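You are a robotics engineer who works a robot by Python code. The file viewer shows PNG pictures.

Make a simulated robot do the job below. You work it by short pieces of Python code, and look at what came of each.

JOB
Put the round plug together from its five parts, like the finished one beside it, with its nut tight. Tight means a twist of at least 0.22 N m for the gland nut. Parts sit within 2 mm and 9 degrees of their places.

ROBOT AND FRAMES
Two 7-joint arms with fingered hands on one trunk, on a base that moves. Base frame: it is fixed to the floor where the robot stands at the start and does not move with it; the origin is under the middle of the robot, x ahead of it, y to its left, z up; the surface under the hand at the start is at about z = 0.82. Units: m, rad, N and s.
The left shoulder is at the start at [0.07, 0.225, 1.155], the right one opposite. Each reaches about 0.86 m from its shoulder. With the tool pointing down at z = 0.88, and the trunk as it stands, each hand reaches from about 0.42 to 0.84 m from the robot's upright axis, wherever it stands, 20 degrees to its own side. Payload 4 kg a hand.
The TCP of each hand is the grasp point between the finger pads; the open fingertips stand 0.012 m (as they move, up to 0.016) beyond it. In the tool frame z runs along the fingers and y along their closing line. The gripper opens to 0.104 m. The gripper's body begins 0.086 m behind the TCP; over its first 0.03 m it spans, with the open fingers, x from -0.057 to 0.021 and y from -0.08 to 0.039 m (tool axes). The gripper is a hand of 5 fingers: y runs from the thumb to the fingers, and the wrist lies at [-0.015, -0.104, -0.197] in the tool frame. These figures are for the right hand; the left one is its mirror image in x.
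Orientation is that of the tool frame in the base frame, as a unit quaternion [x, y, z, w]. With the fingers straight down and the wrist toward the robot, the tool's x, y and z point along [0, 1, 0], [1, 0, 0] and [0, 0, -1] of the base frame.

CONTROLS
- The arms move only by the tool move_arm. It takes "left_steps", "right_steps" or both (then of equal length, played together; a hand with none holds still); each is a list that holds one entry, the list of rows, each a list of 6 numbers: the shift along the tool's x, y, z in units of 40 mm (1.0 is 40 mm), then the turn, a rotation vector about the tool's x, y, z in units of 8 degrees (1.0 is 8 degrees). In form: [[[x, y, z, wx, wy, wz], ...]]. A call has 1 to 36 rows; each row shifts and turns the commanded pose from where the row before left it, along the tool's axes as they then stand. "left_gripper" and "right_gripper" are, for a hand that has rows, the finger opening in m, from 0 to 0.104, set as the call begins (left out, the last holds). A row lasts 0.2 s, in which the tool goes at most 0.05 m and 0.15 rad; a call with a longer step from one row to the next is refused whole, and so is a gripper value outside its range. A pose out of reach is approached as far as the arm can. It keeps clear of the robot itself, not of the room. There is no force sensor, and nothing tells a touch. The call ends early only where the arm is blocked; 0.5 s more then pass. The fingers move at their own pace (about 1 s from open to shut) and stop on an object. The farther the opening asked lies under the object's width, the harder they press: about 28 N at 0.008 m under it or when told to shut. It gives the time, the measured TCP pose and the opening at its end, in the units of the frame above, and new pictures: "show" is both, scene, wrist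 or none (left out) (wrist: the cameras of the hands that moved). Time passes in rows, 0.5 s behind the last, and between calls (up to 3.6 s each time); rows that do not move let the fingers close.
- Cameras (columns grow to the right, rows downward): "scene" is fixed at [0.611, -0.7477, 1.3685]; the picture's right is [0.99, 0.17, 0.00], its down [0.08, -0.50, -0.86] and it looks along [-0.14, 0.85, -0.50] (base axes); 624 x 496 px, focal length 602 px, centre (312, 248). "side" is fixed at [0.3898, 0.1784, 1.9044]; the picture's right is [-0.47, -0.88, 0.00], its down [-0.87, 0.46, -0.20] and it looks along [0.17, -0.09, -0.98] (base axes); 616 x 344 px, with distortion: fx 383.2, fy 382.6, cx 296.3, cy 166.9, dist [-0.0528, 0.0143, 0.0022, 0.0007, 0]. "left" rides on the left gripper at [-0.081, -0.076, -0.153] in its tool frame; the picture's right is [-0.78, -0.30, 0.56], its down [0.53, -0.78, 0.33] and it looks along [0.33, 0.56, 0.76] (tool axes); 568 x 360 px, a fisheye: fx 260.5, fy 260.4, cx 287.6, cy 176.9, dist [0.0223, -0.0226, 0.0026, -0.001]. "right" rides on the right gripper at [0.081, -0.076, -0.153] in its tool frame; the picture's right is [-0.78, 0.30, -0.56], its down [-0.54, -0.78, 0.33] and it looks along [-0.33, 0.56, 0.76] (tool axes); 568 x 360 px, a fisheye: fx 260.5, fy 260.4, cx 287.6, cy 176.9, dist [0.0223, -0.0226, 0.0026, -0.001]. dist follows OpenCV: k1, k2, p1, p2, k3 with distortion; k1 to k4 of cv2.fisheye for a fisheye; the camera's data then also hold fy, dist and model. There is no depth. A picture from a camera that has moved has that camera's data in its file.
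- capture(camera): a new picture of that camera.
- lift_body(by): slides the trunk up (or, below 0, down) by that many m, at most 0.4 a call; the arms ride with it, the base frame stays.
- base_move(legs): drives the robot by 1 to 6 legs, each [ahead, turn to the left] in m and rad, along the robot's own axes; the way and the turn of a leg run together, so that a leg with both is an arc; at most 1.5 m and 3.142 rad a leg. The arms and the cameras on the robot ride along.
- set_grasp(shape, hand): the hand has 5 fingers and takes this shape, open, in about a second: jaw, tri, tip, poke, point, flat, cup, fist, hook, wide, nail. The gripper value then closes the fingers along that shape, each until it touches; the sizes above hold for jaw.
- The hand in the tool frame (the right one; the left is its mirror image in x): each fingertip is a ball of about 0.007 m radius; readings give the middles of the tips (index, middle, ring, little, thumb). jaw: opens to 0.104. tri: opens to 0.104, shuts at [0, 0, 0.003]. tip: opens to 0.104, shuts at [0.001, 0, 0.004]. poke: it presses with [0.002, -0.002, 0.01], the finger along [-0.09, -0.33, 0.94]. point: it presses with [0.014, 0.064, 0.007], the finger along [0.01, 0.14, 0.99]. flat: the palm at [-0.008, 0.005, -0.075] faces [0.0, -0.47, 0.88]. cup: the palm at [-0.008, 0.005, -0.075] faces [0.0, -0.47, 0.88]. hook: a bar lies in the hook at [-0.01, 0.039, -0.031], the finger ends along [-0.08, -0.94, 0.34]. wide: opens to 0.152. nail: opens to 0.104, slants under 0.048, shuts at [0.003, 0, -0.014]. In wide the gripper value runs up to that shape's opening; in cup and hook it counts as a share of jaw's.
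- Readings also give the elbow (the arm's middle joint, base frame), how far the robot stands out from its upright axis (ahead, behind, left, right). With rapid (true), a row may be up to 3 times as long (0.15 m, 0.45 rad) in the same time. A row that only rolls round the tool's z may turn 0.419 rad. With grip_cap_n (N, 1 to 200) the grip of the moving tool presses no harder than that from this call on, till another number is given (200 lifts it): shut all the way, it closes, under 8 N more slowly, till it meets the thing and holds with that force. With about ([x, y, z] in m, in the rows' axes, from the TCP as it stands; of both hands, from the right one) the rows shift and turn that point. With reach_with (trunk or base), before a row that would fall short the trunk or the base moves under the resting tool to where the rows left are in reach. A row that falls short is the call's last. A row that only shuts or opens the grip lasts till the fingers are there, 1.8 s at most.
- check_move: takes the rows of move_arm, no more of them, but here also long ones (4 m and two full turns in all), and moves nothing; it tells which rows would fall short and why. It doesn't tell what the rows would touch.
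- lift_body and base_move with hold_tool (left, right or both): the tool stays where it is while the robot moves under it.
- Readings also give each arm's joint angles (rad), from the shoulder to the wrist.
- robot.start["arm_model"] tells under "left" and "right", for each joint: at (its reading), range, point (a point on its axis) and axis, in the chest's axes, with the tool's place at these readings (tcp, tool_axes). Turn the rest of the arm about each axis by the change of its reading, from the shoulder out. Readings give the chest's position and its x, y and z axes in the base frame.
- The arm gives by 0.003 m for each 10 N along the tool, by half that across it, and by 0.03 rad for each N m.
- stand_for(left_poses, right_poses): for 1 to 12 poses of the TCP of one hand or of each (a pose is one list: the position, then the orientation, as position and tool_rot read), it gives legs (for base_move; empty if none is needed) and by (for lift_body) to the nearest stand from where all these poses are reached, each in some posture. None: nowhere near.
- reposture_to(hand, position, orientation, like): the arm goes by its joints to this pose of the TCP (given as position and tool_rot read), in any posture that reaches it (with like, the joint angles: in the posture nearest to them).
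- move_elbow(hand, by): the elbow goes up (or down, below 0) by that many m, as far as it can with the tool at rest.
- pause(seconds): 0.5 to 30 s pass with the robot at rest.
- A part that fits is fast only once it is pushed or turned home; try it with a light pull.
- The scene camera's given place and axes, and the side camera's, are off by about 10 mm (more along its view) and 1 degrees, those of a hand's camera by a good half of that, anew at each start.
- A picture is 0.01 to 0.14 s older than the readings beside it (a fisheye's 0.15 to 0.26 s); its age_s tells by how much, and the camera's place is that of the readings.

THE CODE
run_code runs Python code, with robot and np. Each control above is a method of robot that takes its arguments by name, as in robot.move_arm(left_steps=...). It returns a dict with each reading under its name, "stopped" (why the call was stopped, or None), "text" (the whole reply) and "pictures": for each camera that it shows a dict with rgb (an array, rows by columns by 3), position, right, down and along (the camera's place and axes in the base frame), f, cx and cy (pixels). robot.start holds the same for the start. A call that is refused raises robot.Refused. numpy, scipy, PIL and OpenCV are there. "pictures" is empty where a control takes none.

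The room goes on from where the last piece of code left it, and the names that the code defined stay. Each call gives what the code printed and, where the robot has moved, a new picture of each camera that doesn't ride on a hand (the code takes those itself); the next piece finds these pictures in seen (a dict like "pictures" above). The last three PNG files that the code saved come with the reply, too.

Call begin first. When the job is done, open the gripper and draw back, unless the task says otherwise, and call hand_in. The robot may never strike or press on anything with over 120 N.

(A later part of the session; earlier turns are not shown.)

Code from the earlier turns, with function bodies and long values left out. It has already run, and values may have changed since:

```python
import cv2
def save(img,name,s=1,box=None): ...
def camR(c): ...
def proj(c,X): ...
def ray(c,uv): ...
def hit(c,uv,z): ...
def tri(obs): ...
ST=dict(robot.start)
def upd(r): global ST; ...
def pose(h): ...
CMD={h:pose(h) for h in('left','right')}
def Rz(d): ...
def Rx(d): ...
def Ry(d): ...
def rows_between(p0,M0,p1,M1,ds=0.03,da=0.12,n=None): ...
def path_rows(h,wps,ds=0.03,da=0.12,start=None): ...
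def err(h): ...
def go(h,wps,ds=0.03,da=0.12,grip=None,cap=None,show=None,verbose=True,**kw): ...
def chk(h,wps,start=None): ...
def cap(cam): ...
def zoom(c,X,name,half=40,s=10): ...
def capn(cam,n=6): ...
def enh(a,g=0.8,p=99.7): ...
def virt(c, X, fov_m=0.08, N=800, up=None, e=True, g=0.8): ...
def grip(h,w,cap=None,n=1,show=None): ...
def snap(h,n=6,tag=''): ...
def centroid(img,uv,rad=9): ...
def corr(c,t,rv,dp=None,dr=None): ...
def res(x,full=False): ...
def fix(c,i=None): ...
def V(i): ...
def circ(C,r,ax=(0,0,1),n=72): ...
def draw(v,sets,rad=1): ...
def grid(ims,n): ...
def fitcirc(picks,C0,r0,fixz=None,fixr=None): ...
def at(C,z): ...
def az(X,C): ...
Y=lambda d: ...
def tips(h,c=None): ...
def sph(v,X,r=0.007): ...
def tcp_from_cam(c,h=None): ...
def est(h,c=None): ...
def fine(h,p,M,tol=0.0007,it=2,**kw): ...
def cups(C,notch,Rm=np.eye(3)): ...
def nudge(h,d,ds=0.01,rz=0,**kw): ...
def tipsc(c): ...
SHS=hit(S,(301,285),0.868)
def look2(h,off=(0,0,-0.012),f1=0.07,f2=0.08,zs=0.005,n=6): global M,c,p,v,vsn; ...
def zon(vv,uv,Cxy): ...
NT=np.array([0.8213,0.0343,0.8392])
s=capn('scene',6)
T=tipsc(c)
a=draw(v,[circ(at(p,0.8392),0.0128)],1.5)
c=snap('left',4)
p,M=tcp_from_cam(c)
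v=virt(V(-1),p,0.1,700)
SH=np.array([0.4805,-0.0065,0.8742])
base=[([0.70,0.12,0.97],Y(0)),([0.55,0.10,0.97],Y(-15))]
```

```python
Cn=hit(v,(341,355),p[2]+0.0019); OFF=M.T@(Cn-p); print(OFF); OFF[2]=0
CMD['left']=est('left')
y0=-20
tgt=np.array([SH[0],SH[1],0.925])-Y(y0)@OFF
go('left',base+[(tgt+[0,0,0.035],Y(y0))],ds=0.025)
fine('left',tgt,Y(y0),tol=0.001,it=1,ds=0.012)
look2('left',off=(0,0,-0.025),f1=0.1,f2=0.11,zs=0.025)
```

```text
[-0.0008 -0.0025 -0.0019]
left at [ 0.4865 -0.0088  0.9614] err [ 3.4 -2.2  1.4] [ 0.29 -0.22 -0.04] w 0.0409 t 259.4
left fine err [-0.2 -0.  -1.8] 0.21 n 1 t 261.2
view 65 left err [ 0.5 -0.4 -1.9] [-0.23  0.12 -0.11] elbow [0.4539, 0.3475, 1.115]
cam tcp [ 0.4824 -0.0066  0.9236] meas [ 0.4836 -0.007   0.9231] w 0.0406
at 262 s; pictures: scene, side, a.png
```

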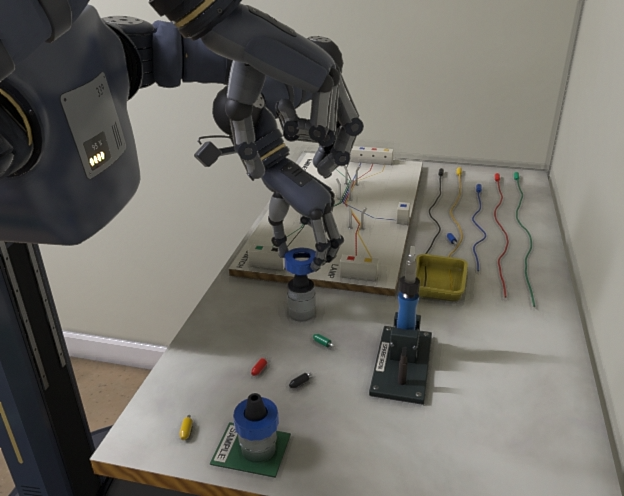

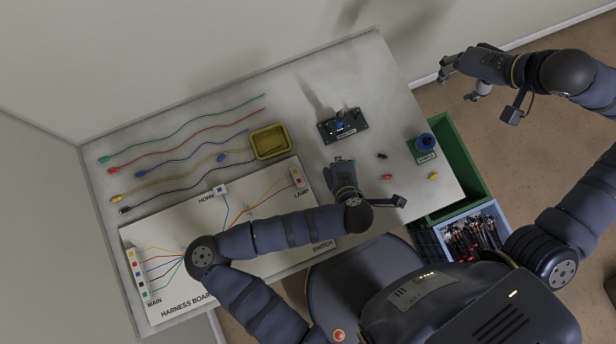

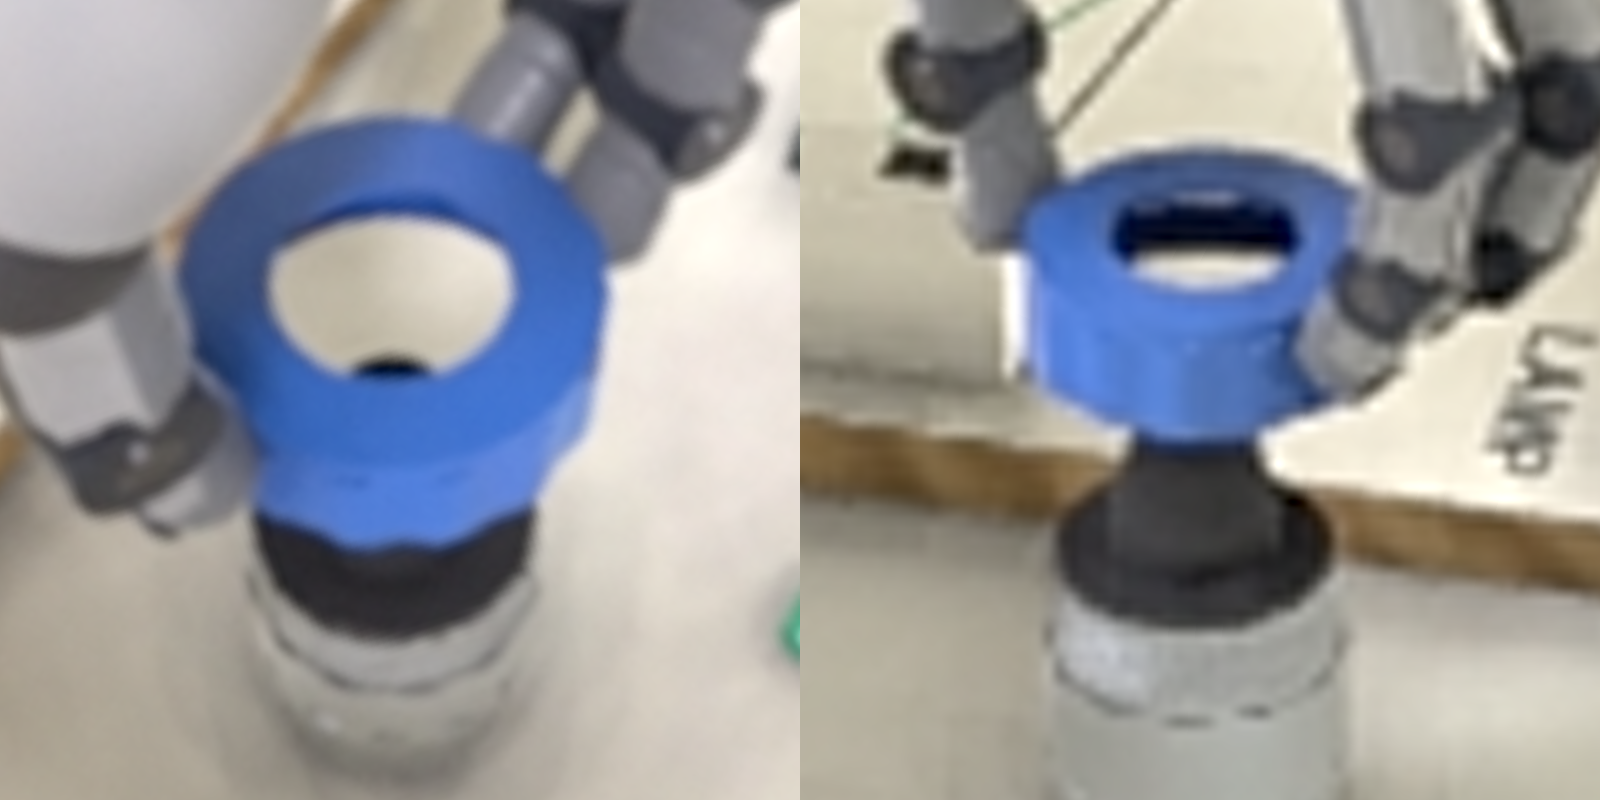

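```python
nudge('left',[-0.0009,-0.0002,-0.014],ds=0.004)
nudge('left',[0,0,-0.014],ds=0.003)
look2('left',off=(0,0,-0.012),f1=0.09,f2=0.09,zs=0.012)
```

```text
left at [ 0.4828 -0.0083  0.9082] err [ 0.6 -1.5 -2.8] [-0.23  0.12 -0.11] w 0.0406 t 262.7
left at [ 0.4828 -0.0064  0.8932] err [ 0.6  0.4 -3.8] [-0.13  0.19 -0.11] w 0.0406 t 264.2
view 66 left err [ 1.1  0.3 -3.9] [-0.13  0.19 -0.11] elbow [0.4516, 0.347, 1.0935]
cam tcp [ 0.4822 -0.007   0.8948] meas [ 0.4833 -0.0065  0.8931] w 0.0406
at 265 s; pictures: scene, side, a.png
```

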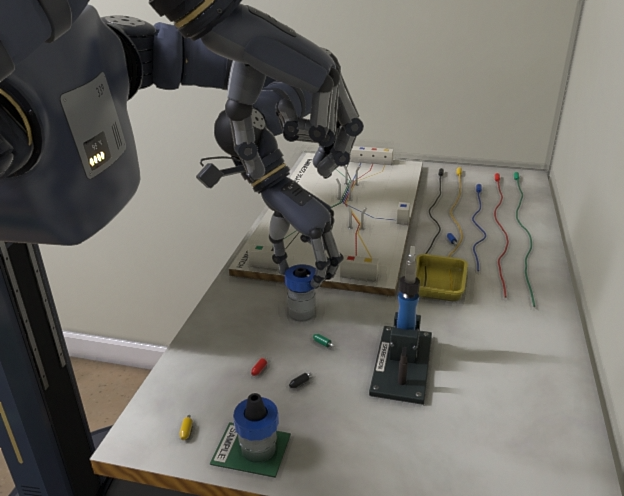

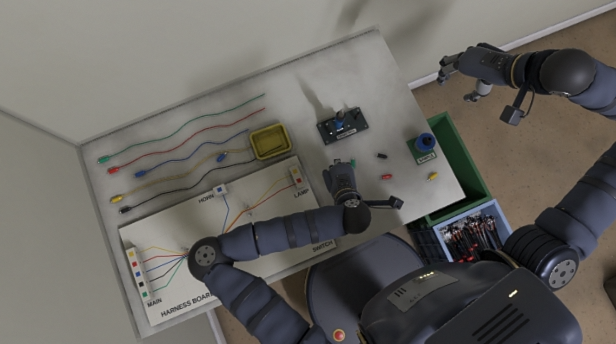

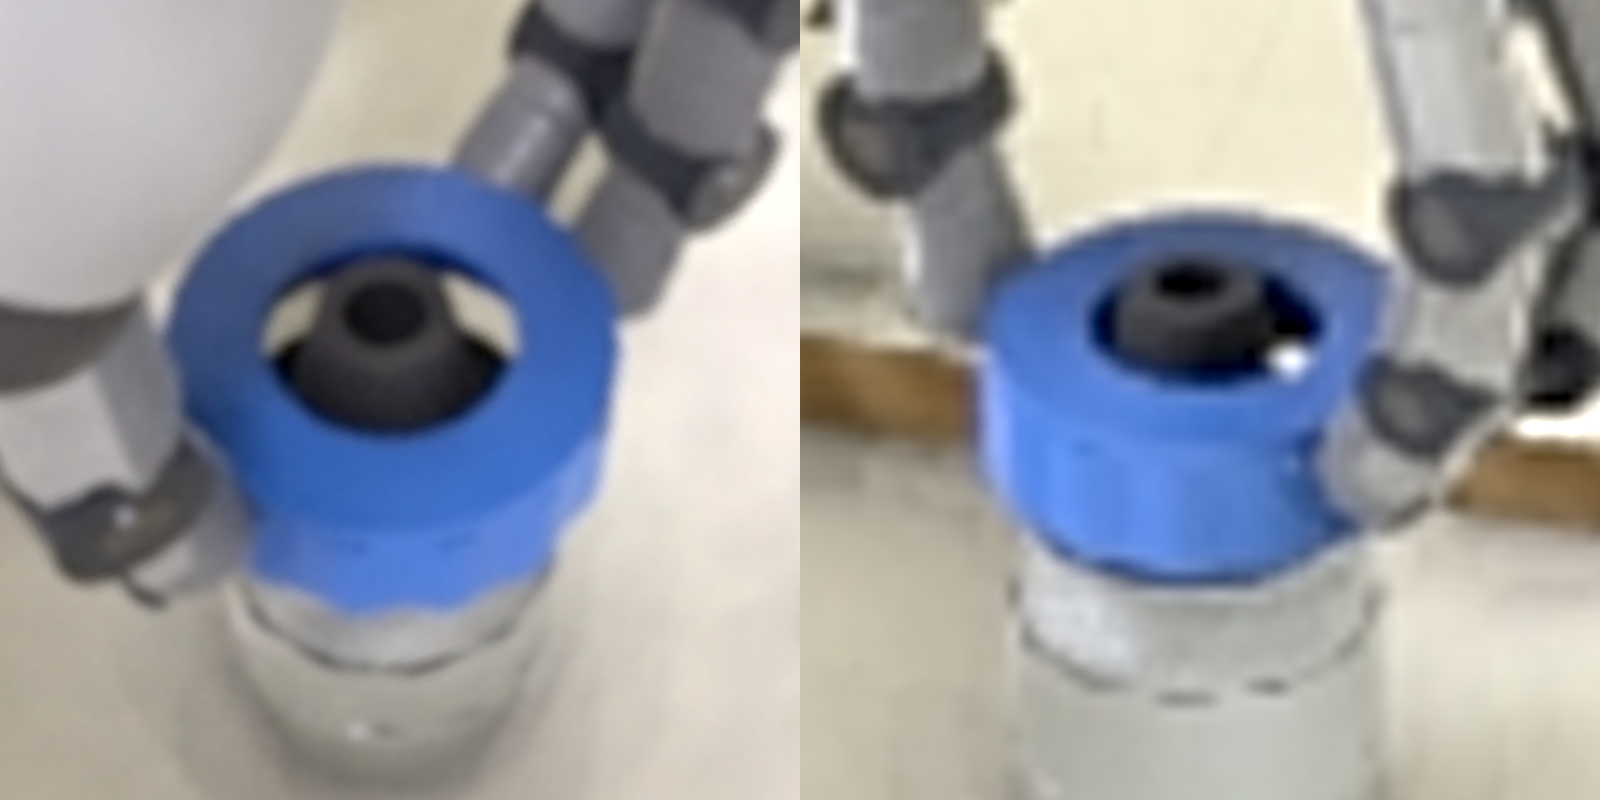

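```python
CMD['left']=est('left')
nudge('left',[-0.0012,0,-0.002],ds=0.002)
for i in range(2):
    nudge('left',[0,0,-0.003],ds=0.0015)
look2('left',off=(0,0,-0.012),f1=0.09,f2=0.09,zs=0.012)
```

```text
left at [ 0.4808 -0.006   0.8917] err [-0.8  0.7 -0.2] [ 0.09 -0.03  0.09] w 0.0406 t 265.3
left at [ 0.4814 -0.0068  0.8894] err [-0.2 -0.1  0.5] [0.02 0.06 0.09] w 0.0406 t 265.9
left at [ 0.4815 -0.0066  0.8873] err [-0.1  0.1  1.4] [0.02 0.06 0.09] w 0.0406 t 266.6
view 67 left err [-0.2  0.1  1.4] [0.02 0.06 0.09] elbow [0.4541, 0.3458, 1.0938]
cam tcp [ 0.4801 -0.0076  0.8862] meas [ 0.4814 -0.0066  0.8873] w 0.0406
at 267 s; pictures: scene, side, a.png
```

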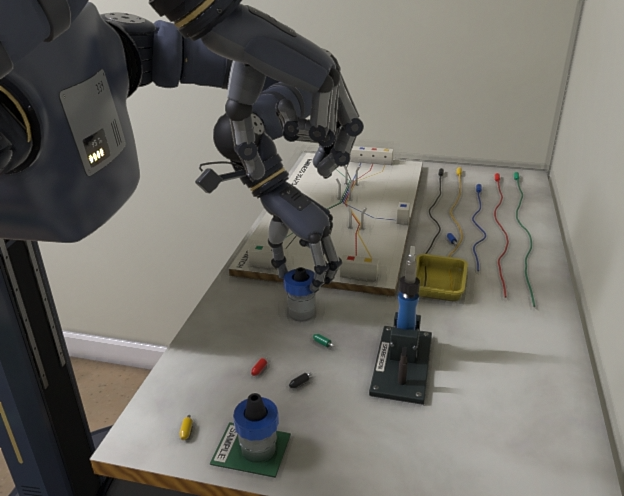

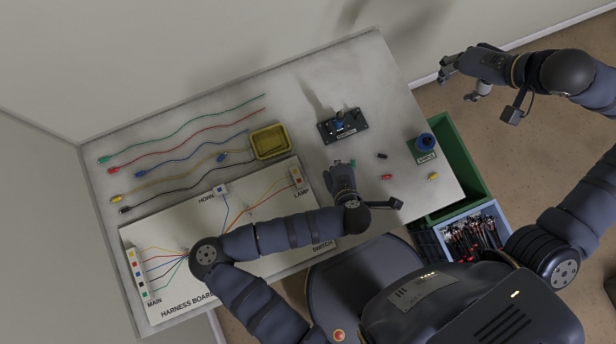

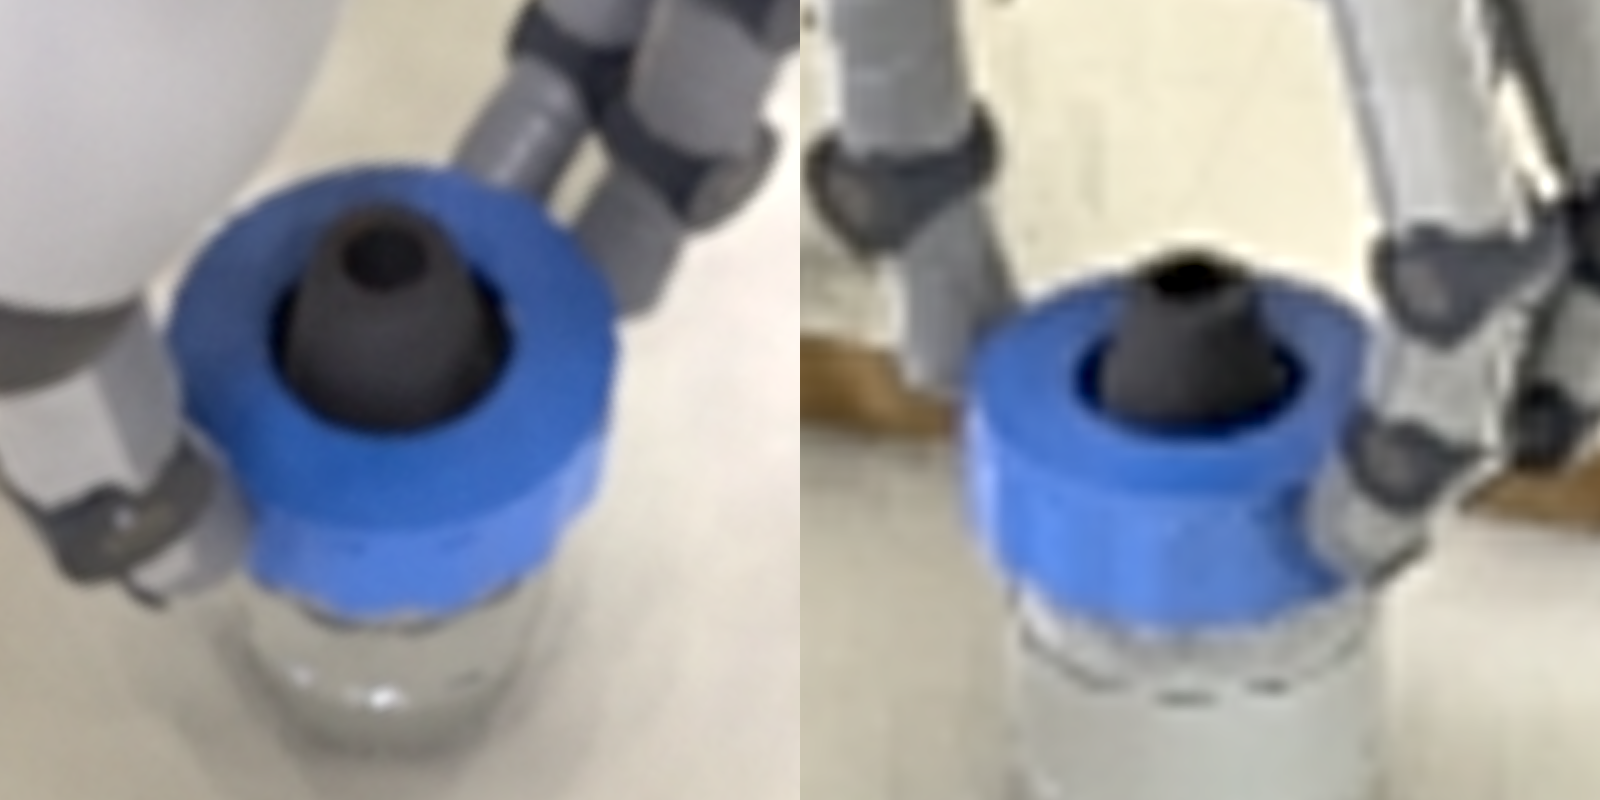

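```python
for i in range(3):
    z0=est('left')[0][2]
    nudge('left',[0,0.0001,-0.002],ds=0.001)
    z1=est('left')[0][2]; print('dz',round((z1-z0)*1000,1),z1)
    if z0-z1<0.0006: break
look2('left',off=(0,0,-0.012),f1=0.09,f2=0.09,zs=0.012)
```

```text
left at [ 0.4805 -0.0071  0.8832] err [-1.1 -0.5 -0.7] [0.02 0.06 0.09] w 0.0405 t 268.2
dz -2.9 0.8838080879348715
left at [ 0.4803 -0.0069  0.8816] err [-1.3 -0.4 -0.3] [0.02 0.06 0.09] w 0.0405 t 269.1
dz -2.0 0.8818153913308688
left at [ 0.4801 -0.0063  0.8817] err [-1.5  0.1  1.8] [0.02 0.06 0.09] w 0.0405 t 270.0
dz -0.2 0.8816405741809057
view 68 left err [-1.5  0.1  1.8] [0.02 0.06 0.09] elbow [0.4493, 0.352, 1.0877]
cam tcp [ 0.4799 -0.0074  0.8817] meas [ 0.4801 -0.0063  0.8817] w 0.0405
at 271 s; pictures: scene, side, a.png
```

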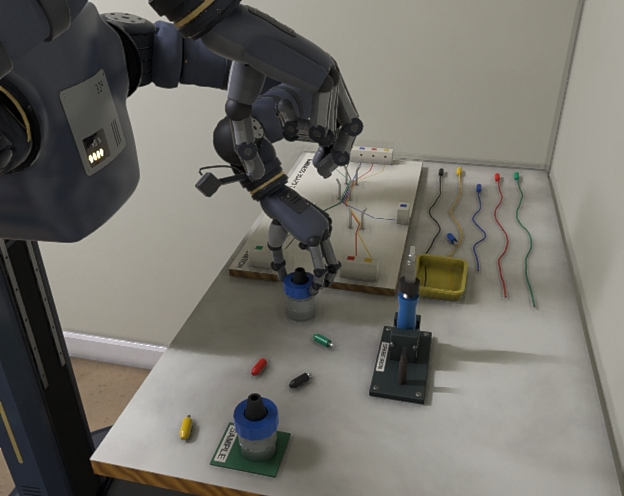

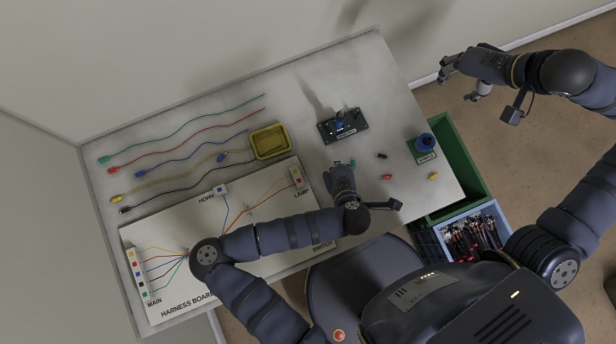

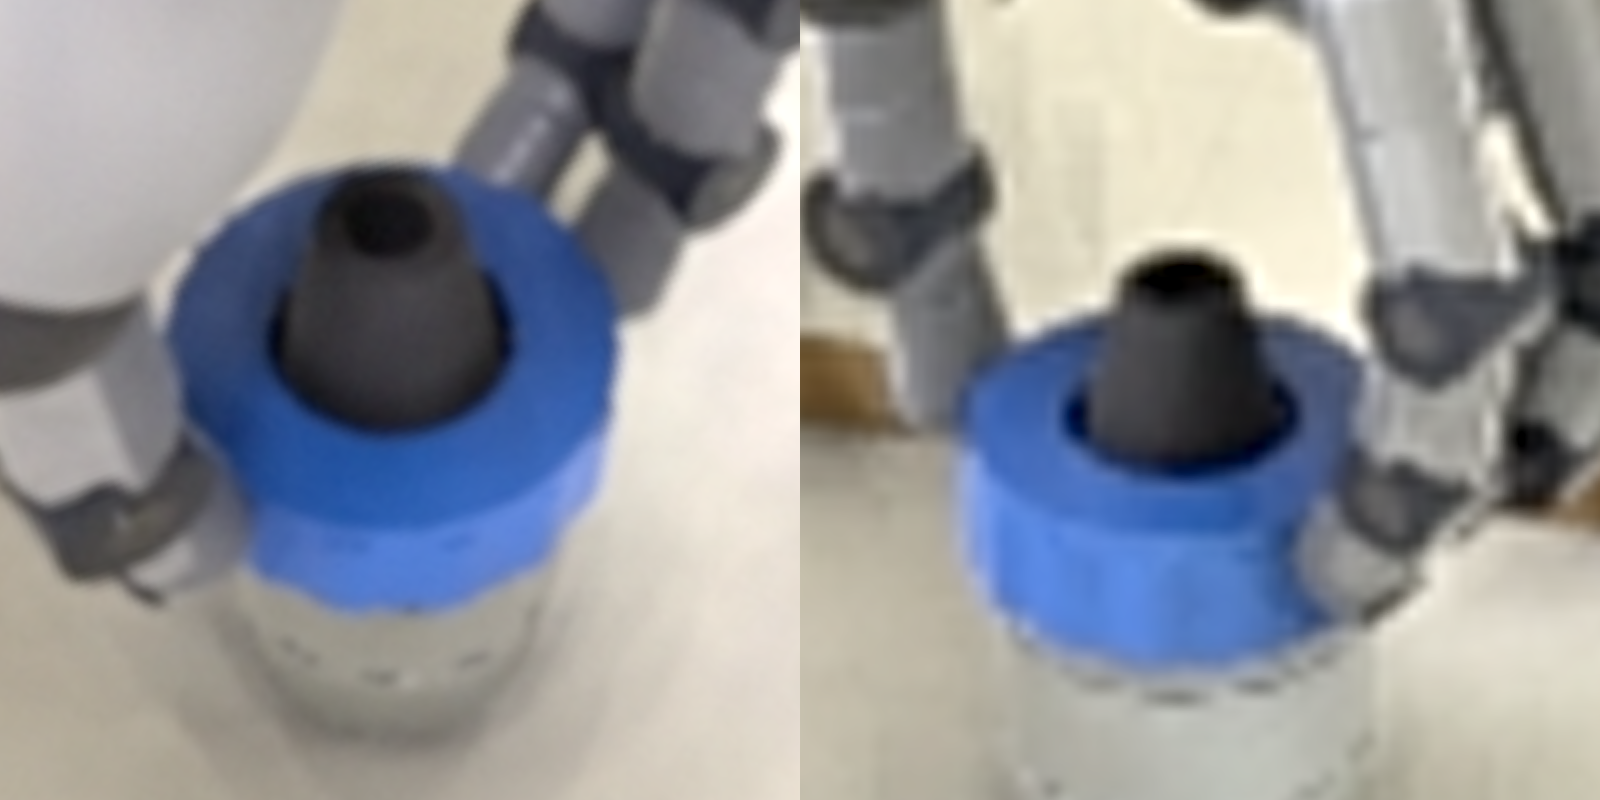

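```python
def turn(h,deg,off,dz=0.0,step=6.5,**kw):
    p,M=CMD[h]; C=p+M@off; n=int(np.ceil(abs(deg)/step)); w=[]
    for i in range(1,n+1):
        Mi=Rz(deg*i/n)@M; w.append((C+[0,0,dz*i/n]-Mi@off,Mi))
    return go(h,w,**kw)
def yaw(M): return np.degrees(np.arctan2(M[1,1],M[0,1]))
def sceneview(f=0.08,N=400,zs=-0.005,n=6): return virt(capn('scene',n),SHS+[0,0,zs],f,N)['rgb']
ims=[sceneview()]
for d in (-10,-10,-15):
    turn('left',d,OFF,dz=-0.0001); ims.append(sceneview()); print(yaw(est('left')[1]),est('left')[0])
save(grid(ims,4),'a.png')
```

```text
left at [ 0.48   -0.0083  0.8813] err [-1.5 -1.4  1.5] [ 0.28 -0.19 -0.05] w 0.0405 t 271.3
-30.06709031687863 [ 0.48   -0.0087  0.8816]
left at [ 0.4806 -0.0069  0.8815] err [-0.8  0.4  1.8] [ 0.15 -0.27 -0.  ] w 0.0405 t 272.3
-39.9928692123601 [ 0.4805 -0.0076  0.8824]
left at [ 0.4803 -0.0084  0.8816] err [-0.7 -0.5  2. ] [-0.31 -0.18  0.07] w 0.0405 t 273.3
-54.96780210238599 [ 0.4807 -0.0088  0.8812]
at 273 s; pictures: scene, side, a.png
```

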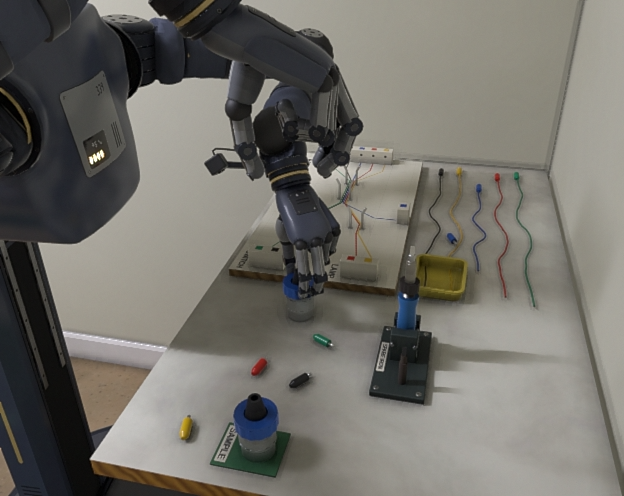

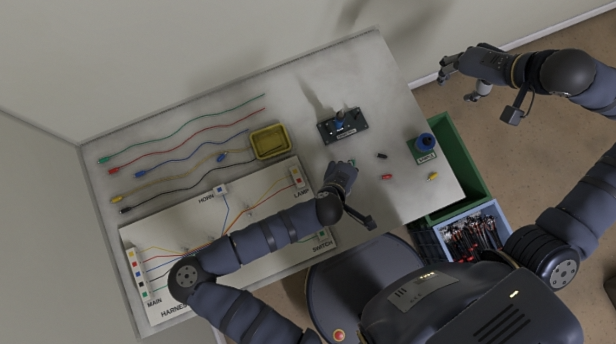

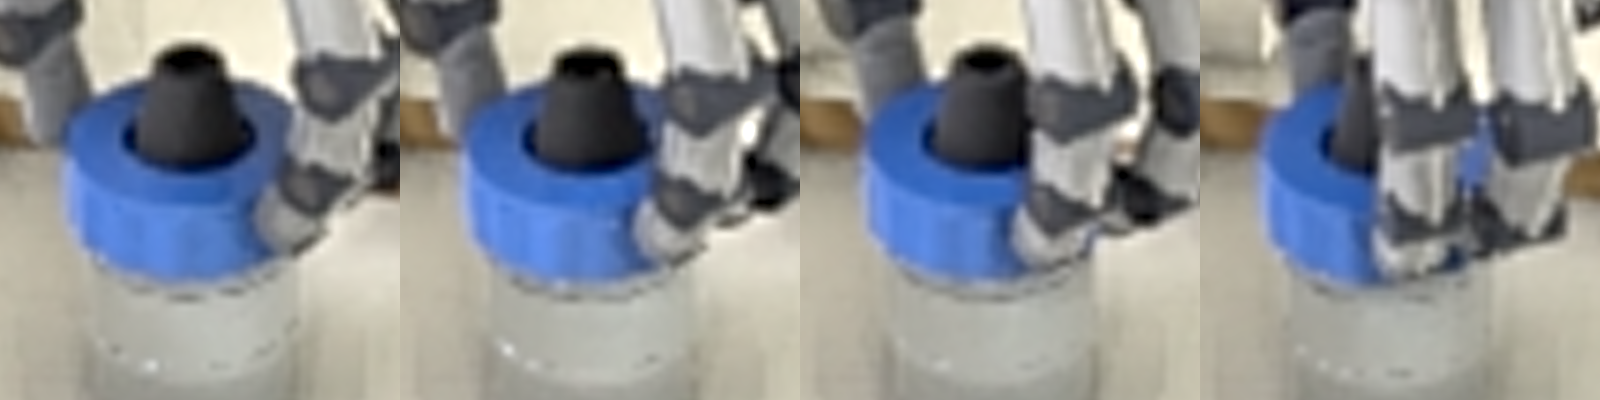

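```python
turn('left',25,OFF) if False else None
ims=[sceneview(0.1,500,-0.008)]
nudge('left',[0,0,0.006],ds=0.0015); ims.append(sceneview(0.1,500,-0.008))
c=snap('left',6); p,M=tcp_from_cam(c); ims.append(virt(V(-1),p+[0,0,-0.015],0.1,500)['rgb'])
save(grid(ims,3),'a.png')
```

```text
left at [ 0.481  -0.0086  0.8859] err [-0.  -0.7  0.3] [-0.34 -0.07  0.07] w 0.0402 t 274.3
view 69 left err [ 0.2 -0.7  0.2] [-0.34 -0.07  0.07] elbow [0.4299, 0.3931, 1.1181]
at 275 s; pictures: scene, side, a.png
```

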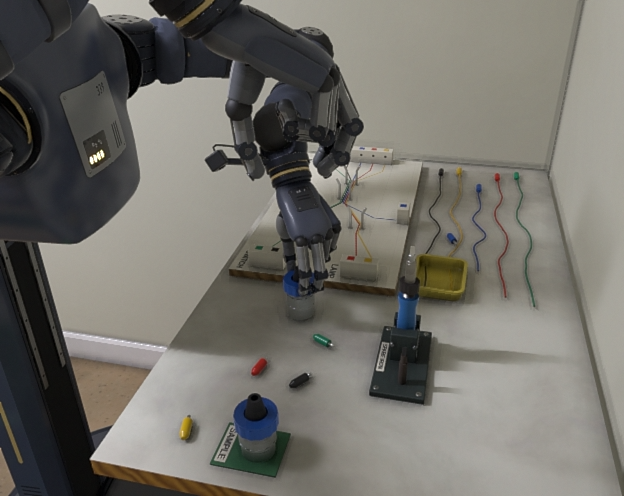

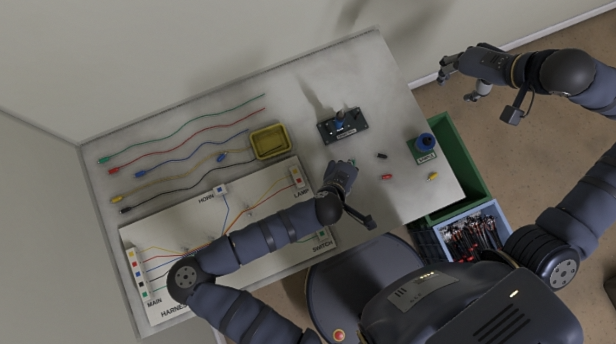

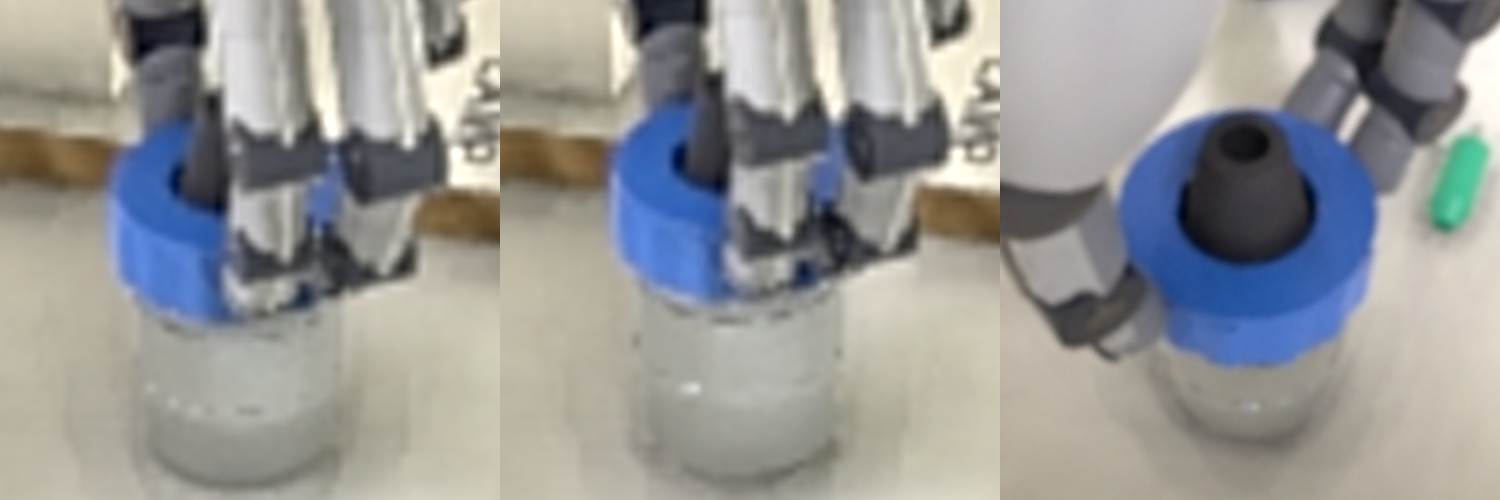

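```python
nudge('left',[0,0,-0.006],ds=0.0015)
grip('left',0.0,cap=24,n=1)
nudge('left',[0,0,-0.003],ds=0.0015)
ims=[sceneview(0.08,400,-0.012)]; ims2=[]
def handview(h='left',f=0.09,N=400,dz=-0.02,n=4):
    c=capn(h,n); c['hand']=h; p,M=tcp_from_cam(c); return virt(fix(c),p+[0,0,dz],f,N)['rgb']
ims2.append(handview())
for d in (-10,-10,-10):
    turn('left',d,OFF,dz=-0.0001); ims.append(sceneview(0.08,400,-0.012)); ims2.append(handview()); print(yaw(est('left')[1]),est('left')[0])
save(grid(ims+ims2,4),'a.png')
```

```text
left at [ 0.4791 -0.0084  0.8807] err [-1.9 -0.5  1.1] [-0.45 -0.11  0.07] w 0.0402 t 275.9
left w 0.0381 tips [[-0.009, 0.0276, 0.0039], [0.0084, 0.0264, 0.0046], [0.0253, -0.0041, -0.0647], [0.0373, -0.0049, -0.0701], [-0.0002, -0.0303, 0.003]]
left at [ 0.4795 -0.009   0.8809] err [-1.5 -1.1  4.3] [-0.42 -0.22  0.07] w 0.0369 t 277.1
left at [ 0.4794 -0.0091  0.8809] err [-1.3 -0.8  4.4] [-0.18 -0.36  0.23] w 0.0369 t 278.1
-64.92657538717131 [ 0.4802 -0.0096  0.8813]
left at [ 0.4791 -0.0095  0.8806] err [-1.3 -0.9  4.2] [-0.24 -0.23  0.11] w 0.0372 t 278.8
-74.9276496243046 [ 0.479  -0.009   0.8805]
left at [ 0.4804 -0.0089  0.8806] err [ 0.4 -0.1  4.3] [-0.39 -0.32  0.2 ] w 0.0372 t 279.6
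-84.80615308511287 [ 0.4803 -0.0093  0.8806]
at 280 s; pictures: scene, side, a.png
```

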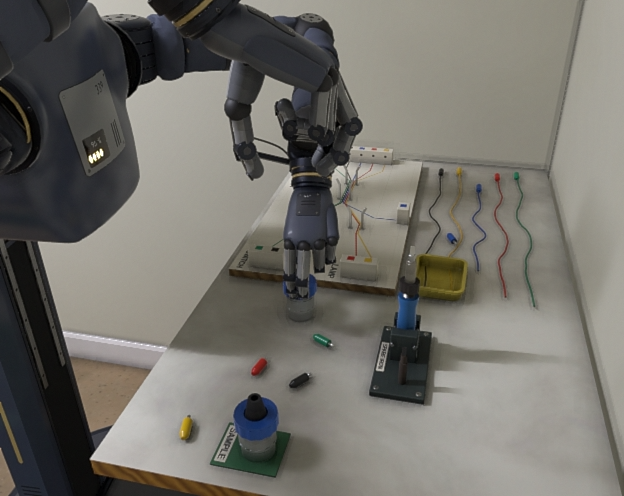

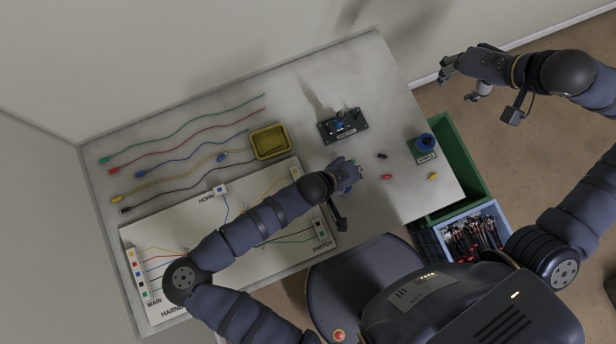

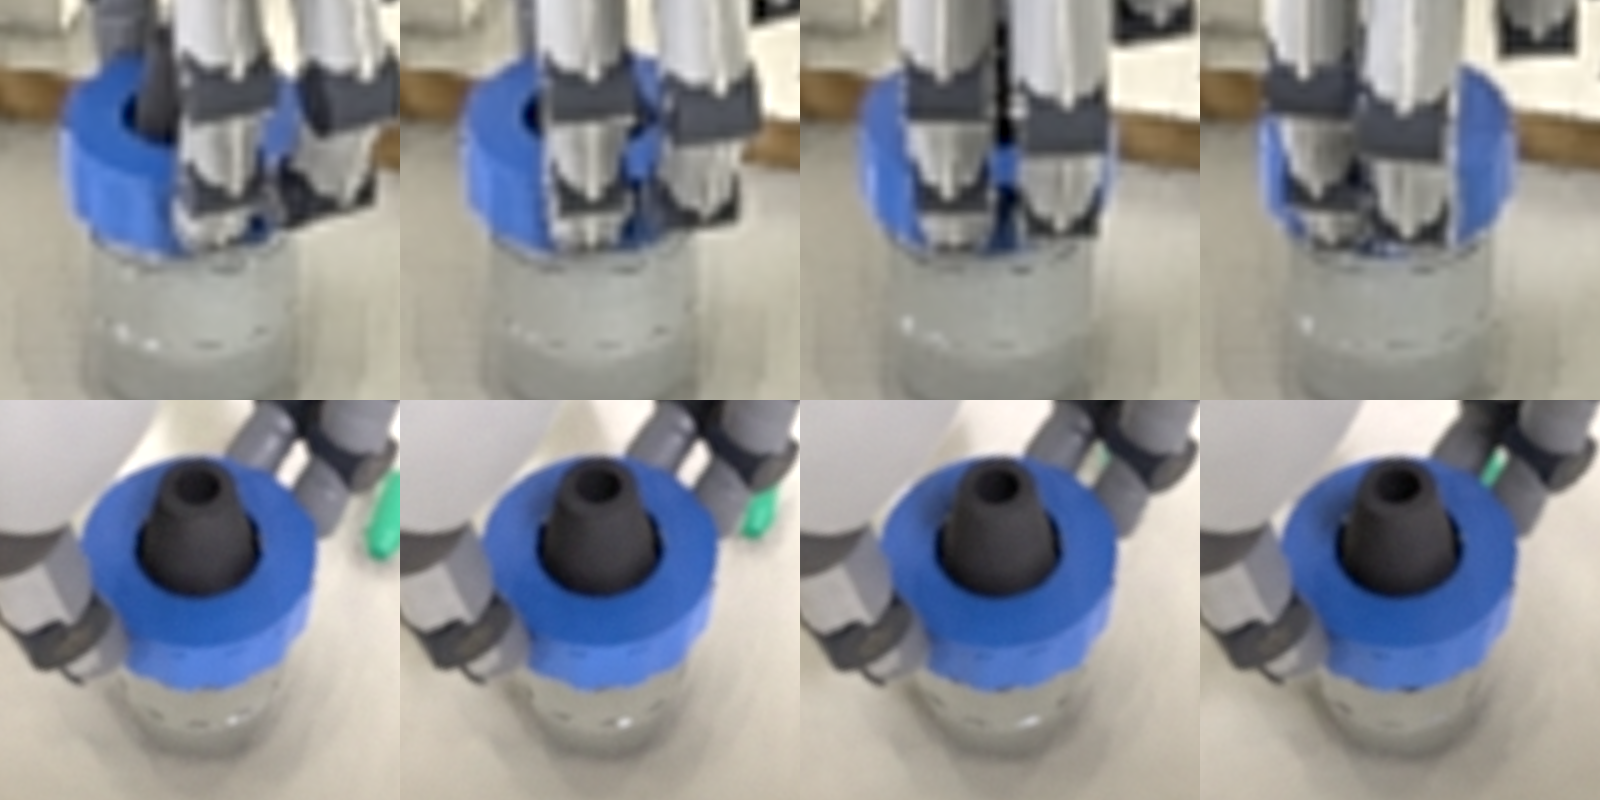

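```python
TOT=41
turn('left',-30,OFF,dz=-0.0002); TOT+=30
ims=[sceneview(0.08,400,-0.004)]
def regrip(y0,zgrip=None,unload=0.004):
    nudge('left',[0,0,unload],ds=0.002,verbose=False)
    pe,Me=est('left'); C=pe+Me@OFF
    if zgrip is not None: C[2]=zgrip
    grip('left',0.062,n=1)
    CMD['left']=(pe,Me)
    turn('left',y0-yaw(Me),OFF,step=13,da=0.24,verbose=False) if False else turn('left',y0-yaw(Me),OFF,step=8,da=0.145,verbose=False)
    fine('left',C-Y(y0)@OFF,Y(y0),tol=0.0012,it=1)
    return C
C=regrip(-15); print(C)
ims.append(sceneview(0.08,400,-0.004)); ims.append(handview())
grip('left',0.0,cap=7,n=2); grip('left',0.0,cap=24,n=1)
ims.append(handview())
save(grid(ims,4),'a.png')
```

```text
left at [ 0.4801 -0.0103  0.8805] err [ 1.5 -1.3  4.4] [-0.39 -0.2   0.09] w 0.037 t 281.1
left w 0.0638 tips [[-0.0092, 0.038, 0.0038], [0.009, 0.0384, 0.004], [0.0249, -0.0076, -0.0572], [0.0371, -0.0088, -0.0612], [0.0018, -0.0379, 0.0026]]
left fine err [ 0.6 -0.5 -0.5] 0.18 n 1 t 287.2
[ 0.4774 -0.0073  0.8811]
left w 0.0411 tips [[-0.0089, 0.0232, 0.0035], [0.0091, 0.023, 0.0035], [0.0253, -0.0071, -0.0578], [0.0354, -0.0078, -0.0645], [0.0008, -0.0362, 0.0033]]
left w 0.0378 tips [[-0.0097, 0.0218, 0.0039], [0.0099, 0.0218, 0.0045], [0.0247, -0.006, -0.0629], [0.036, -0.0077, -0.0686], [-0.0007, -0.035, 0.0026]]
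at 290 s; pictures: scene, side, a.png
```

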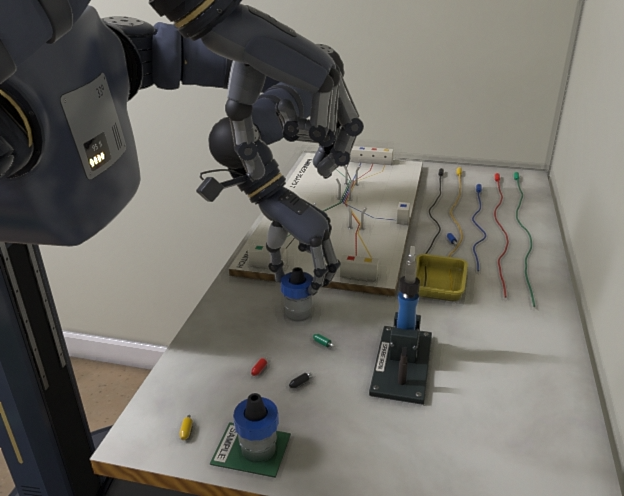

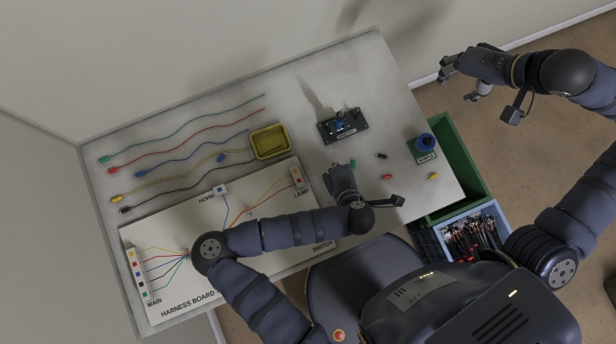

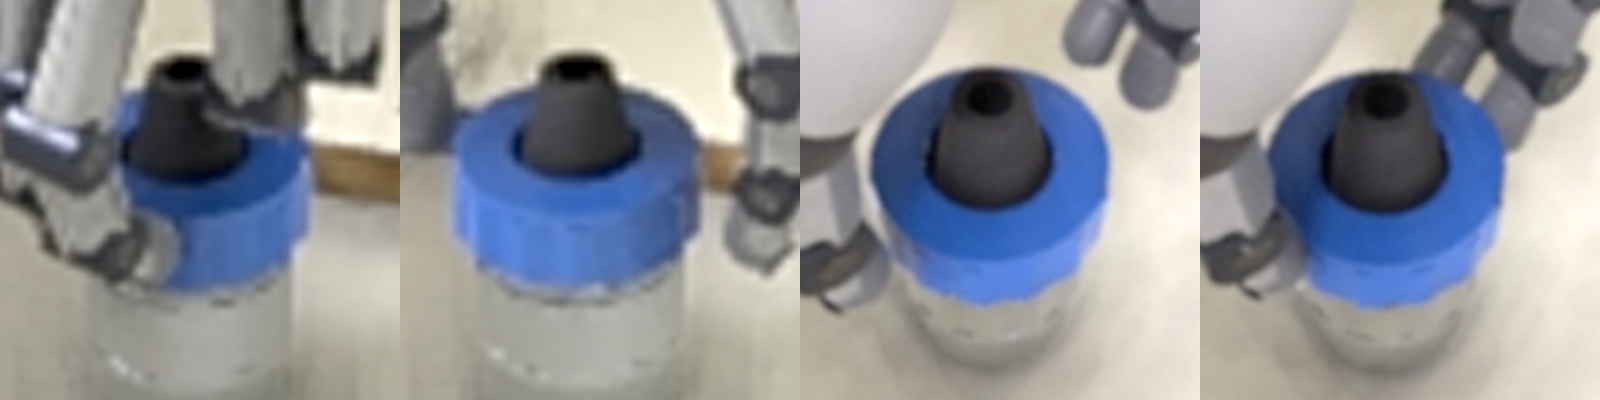

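```python
def offs():
    T=np.array(ST['left_fingertips']); return np.array([-0.0004,((T[0,1]+T[1,1])/2+0.0013+T[4,1])/2-0.0006,0])
OFF=offs(); print(OFF)
CMD['left']=est('left')
nudge('left',[0,0,-0.0042],ds=0.002)
ims=[sceneview(0.08,400,-0.008)]
for d in (-10,-40,-40,-10):
    turn('left',d,OFF,dz=d/360*0.002); ims.append(sceneview(0.08,400,-0.008)); print(yaw(est('left')[1]),est('left')[0])
TOT+=100
ims.append(handview())
save(grid(ims,3),'a.png')
```

```text
[-0.0004 -0.0066  0.    ]
left at [ 0.4804 -0.0055  0.8788] err [-0.3  2.2  2.4] [-0.01  0.   -0.03] w 0.0352 t 290.7
left at [ 0.4806 -0.0081  0.88  ] err [0.2 0.7 3.6] [-0.07 -0.31  0.43] w 0.0334 t 291.3
-24.68024360626813 [ 0.4804 -0.0083  0.8797]
left at [ 0.4791 -0.0114  0.8784] err [1.7 0.8 2.3] [-0.24 -0.34 -0.09] w 0.0337 t 293.2
-65.18438252663682 [ 0.4794 -0.0119  0.8794]
left at [ 0.4735 -0.0128  0.8785] err [0.5 0.  2.6] [-0.42 -0.05  0.16] w 0.0337 t 295.0
-104.93874805101687 [ 0.4737 -0.013   0.8792]
left at [ 0.4718 -0.0129  0.8791] err [-0.1 -0.4  3.2] [-0.4   0.09  0.38] w 0.0337 t 295.8
-114.71363522643492 [ 0.4721 -0.0125  0.8787]
at 296 s; pictures: scene, side, a.png
```

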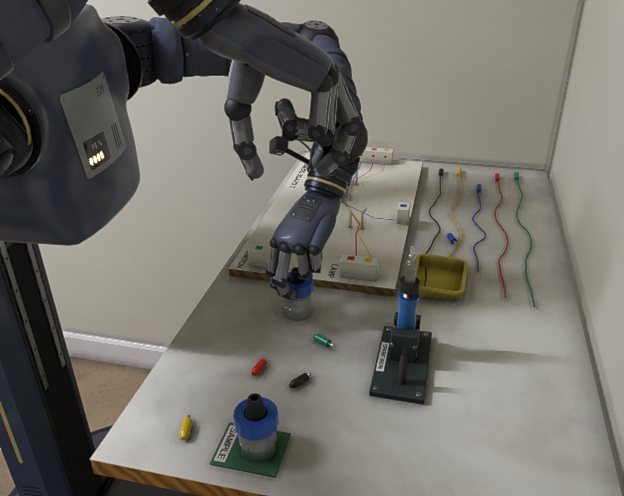

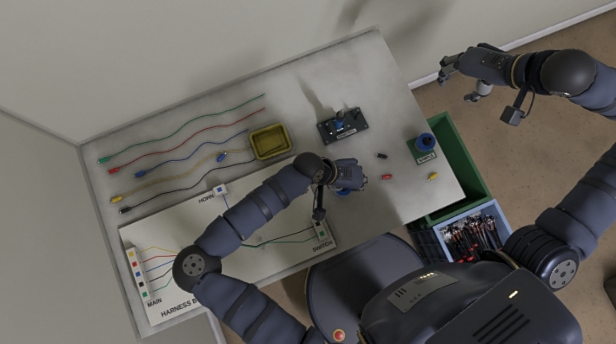

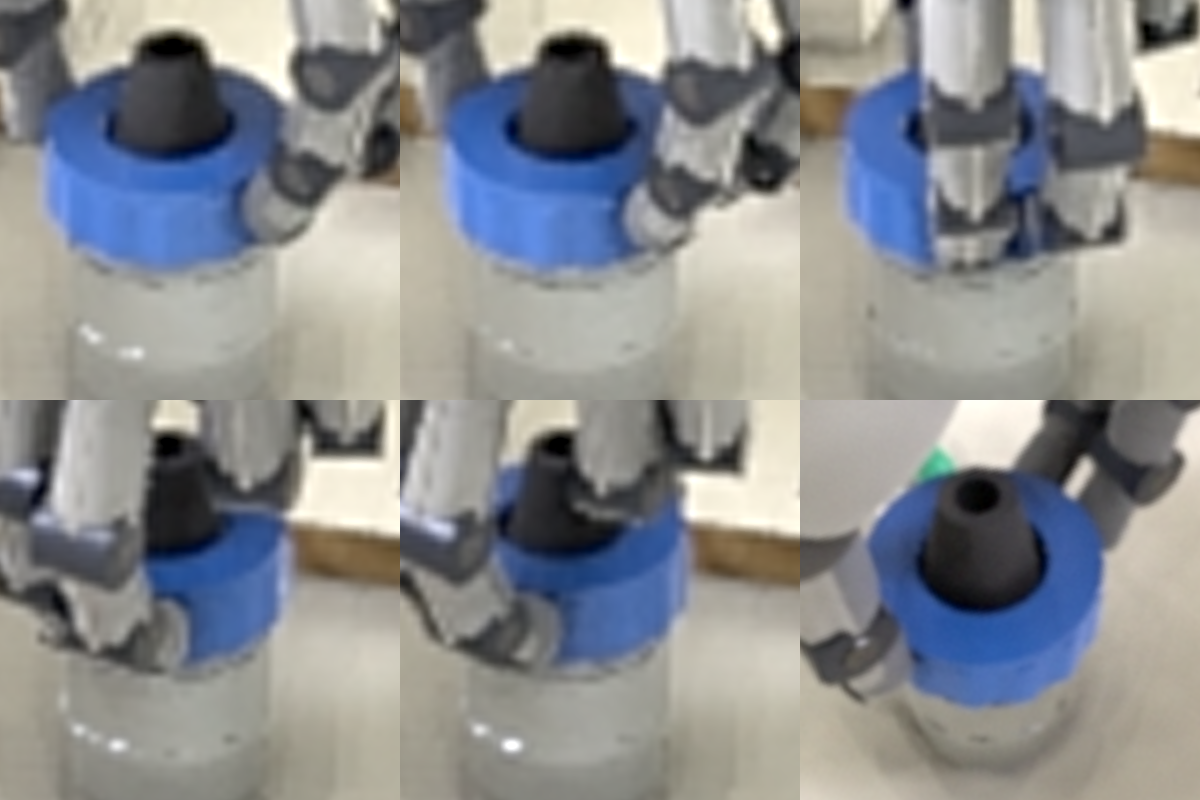

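```python
from scipy import ndimage as ni
def boot_hole(ztop=0.9035,guess=None,n=4):
    c=capn('left',n); c['hand']='left'; c['meas']=pose('left'); p,M=tcp_from_cam(c); pe,Me=est('left',c)
    h=ztop-pe[2]
    g=p+M@np.array([0,-0.002,0])+[0,0,h] if guess is None else guess
    v=virt(fix(c),g,0.04,200,e=False); a=v['rgb']; gray=ni.gaussian_filter(a.mean(2),2)
    yy,xx=np.mgrid[-40:41,-40:41]; r=np.hypot(xx/21,yy/17)
    k=(r<0.85)*-1.0/(r<0.85).sum()+((r>1.15)&(r<1.45))*1.0/((r>1.15)&(r<1.45)).sum()
    sc=cv2.filter2D(np.log(np.clip(gray,3,60)),-1,k); sc[:45]=sc[-45:]=-9; sc[:,:45]=sc[:,-45:]=-9
    j,i=np.unravel_index(sc.argmax(),sc.shape); X=hit(v,(i,j),p[2]+h)
    im=np.ascontiguousarray(enh(a).astype(np.uint8)); cv2.circle(im,(int(i),int(j)),3,(255,0,0),-1)
    return M.T@(X-p),cv2.resize(im,(400,400))
for zt in (0.902,0.9035,0.905):
    o,im=boot_hole(zt); print(zt,o)
upd(robot.pause(seconds=0.5)); print(offs(),ST['left_fingertips'])
save(im,'a.png')
```

```text
0.902 [-0.0012 -0.0064 -0.0233]
0.9035 [-0.0019 -0.0071 -0.0248]
0.905 [-0.0029 -0.0079 -0.0264]
[-0.0004 -0.0069  0.    ] [[-0.009, 0.0213, 0.0043], [0.0078, 0.0205, 0.0031], [0.0256, -0.004, -0.066], [0.0373, -0.0056, -0.0706], [-0.0012, -0.0349, 0.003]]
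at 296 s; pictures: scene, side, a.png
```

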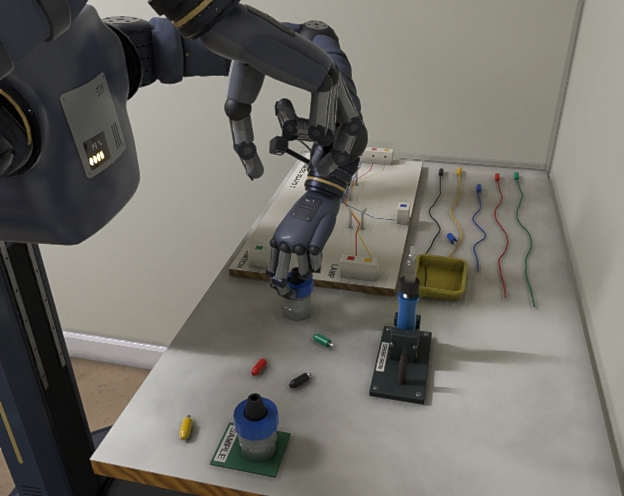

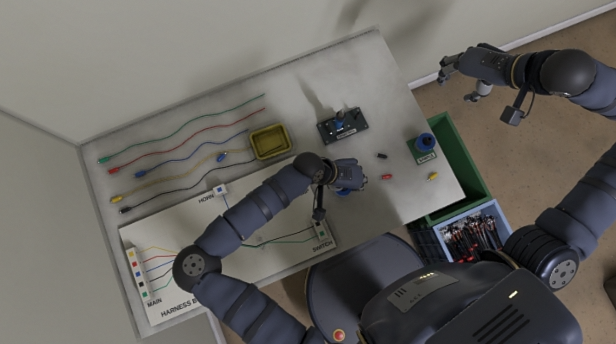

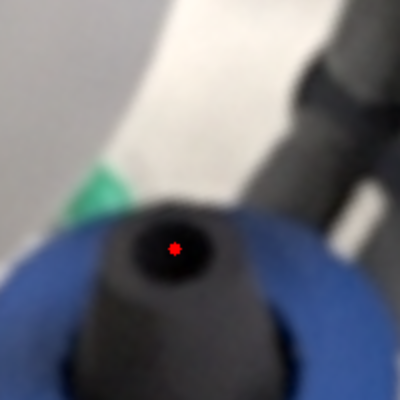

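```python
def center(zt=0.9015,want=(-0.0004,-0.001),z=None):
    for i in range(3):
        o,im=boot_hole(zt); e=np.array([o[0]-want[0],o[1]-want[1],0]); pe,Me=est('left')
        dz=0 if z is None else z-pe[2]
        print('  off',np.round(o[:2]*1000,1),'dz',round(dz*1000,1))
        if np.linalg.norm(e)>0.009: raise RuntimeError('far off')
        if (np.linalg.norm(e)<0.001 and abs(dz)<0.0012) or i==2: break
        nudge('left',Me@e+[0,0,dz],verbose=False)
    return im
def stroke(y0=-15,deg=-100,press=0.0042,zg=0.8795):
    global OFF,TOT
    ims=[]
    regrip(y0,zgrip=zg,unload=0.003)
    center(z=zg); ims.append(sceneview(0.08,400,0.0))
    grip('left',0.0,cap=7,n=2); grip('left',0.0,cap=24,n=1)
    OFF=offs(); print('OFF',OFF)
    CMD['left']=est('left'); nudge('left',[0,0,-press],ds=0.002)
    ims.append(sceneview(0.08,400,-0.008))
    for d in (deg*0.12,deg*0.76,deg*0.12):
        r=turn('left',d,OFF,dz=d/360*0.002); ims.append(sceneview(0.08,400,-0.008))
        if r['stopped']: break
    TOT+=-deg; ims.append(handview()); return ims
ims=stroke(); save(grid(ims,3),'a.png')
```

```text
left w 0.0633 tips [[-0.0089, 0.0384, 0.0043], [0.0092, 0.0378, 0.0033], [0.0252, -0.008, -0.0567], [0.0359, -0.008, -0.0611], [-0.0006, -0.0385, 0.0033]]
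left fine err [-0.9  0.8  0.1] 0.28 n 1 t 303.0
  off [ 0.6 -5.5] dz -0.1
  off [-0.5 -2.5] dz 0.6
  off [-1.1 -1.1] dz 0.3
left w 0.042 tips [[-0.0086, 0.0277, 0.0038], [0.0088, 0.0266, 0.0047], [0.0251, -0.0073, -0.0576], [0.0364, -0.008, -0.064], [0.0002, -0.0319, 0.0029]]
left w 0.0377 tips [[-0.0085, 0.0267, 0.0044], [0.0088, 0.0255, 0.0045], [0.0244, -0.0058, -0.0639], [0.0368, -0.0063, -0.0687], [0.0001, -0.0282, 0.0029]]
OFF [-0.0004 -0.001   0.    ]
left at [ 0.4763 -0.0061  0.8791] err [ 1.3 -1.1  4.1] [-0.16 -0.28 -0.13] w 0.0366 t 307.3
left at [ 0.4766 -0.0063  0.8791] err [ 1.6 -1.   4.2] [-0.31 -0.09 -0.08] w 0.0371 t 308.2
left at [ 0.4746 -0.0068  0.8793] err [ 0.5 -0.6  4.8] [-0.29  0.17 -0.14] w 0.0363 t 310.9
left at [ 0.4735 -0.0054  0.8784] err [-0.4  0.8  4. ] [-0.59 -0.08  0.23] w 0.0363 t 311.7
at 312 s; pictures: scene, side, a.png
```

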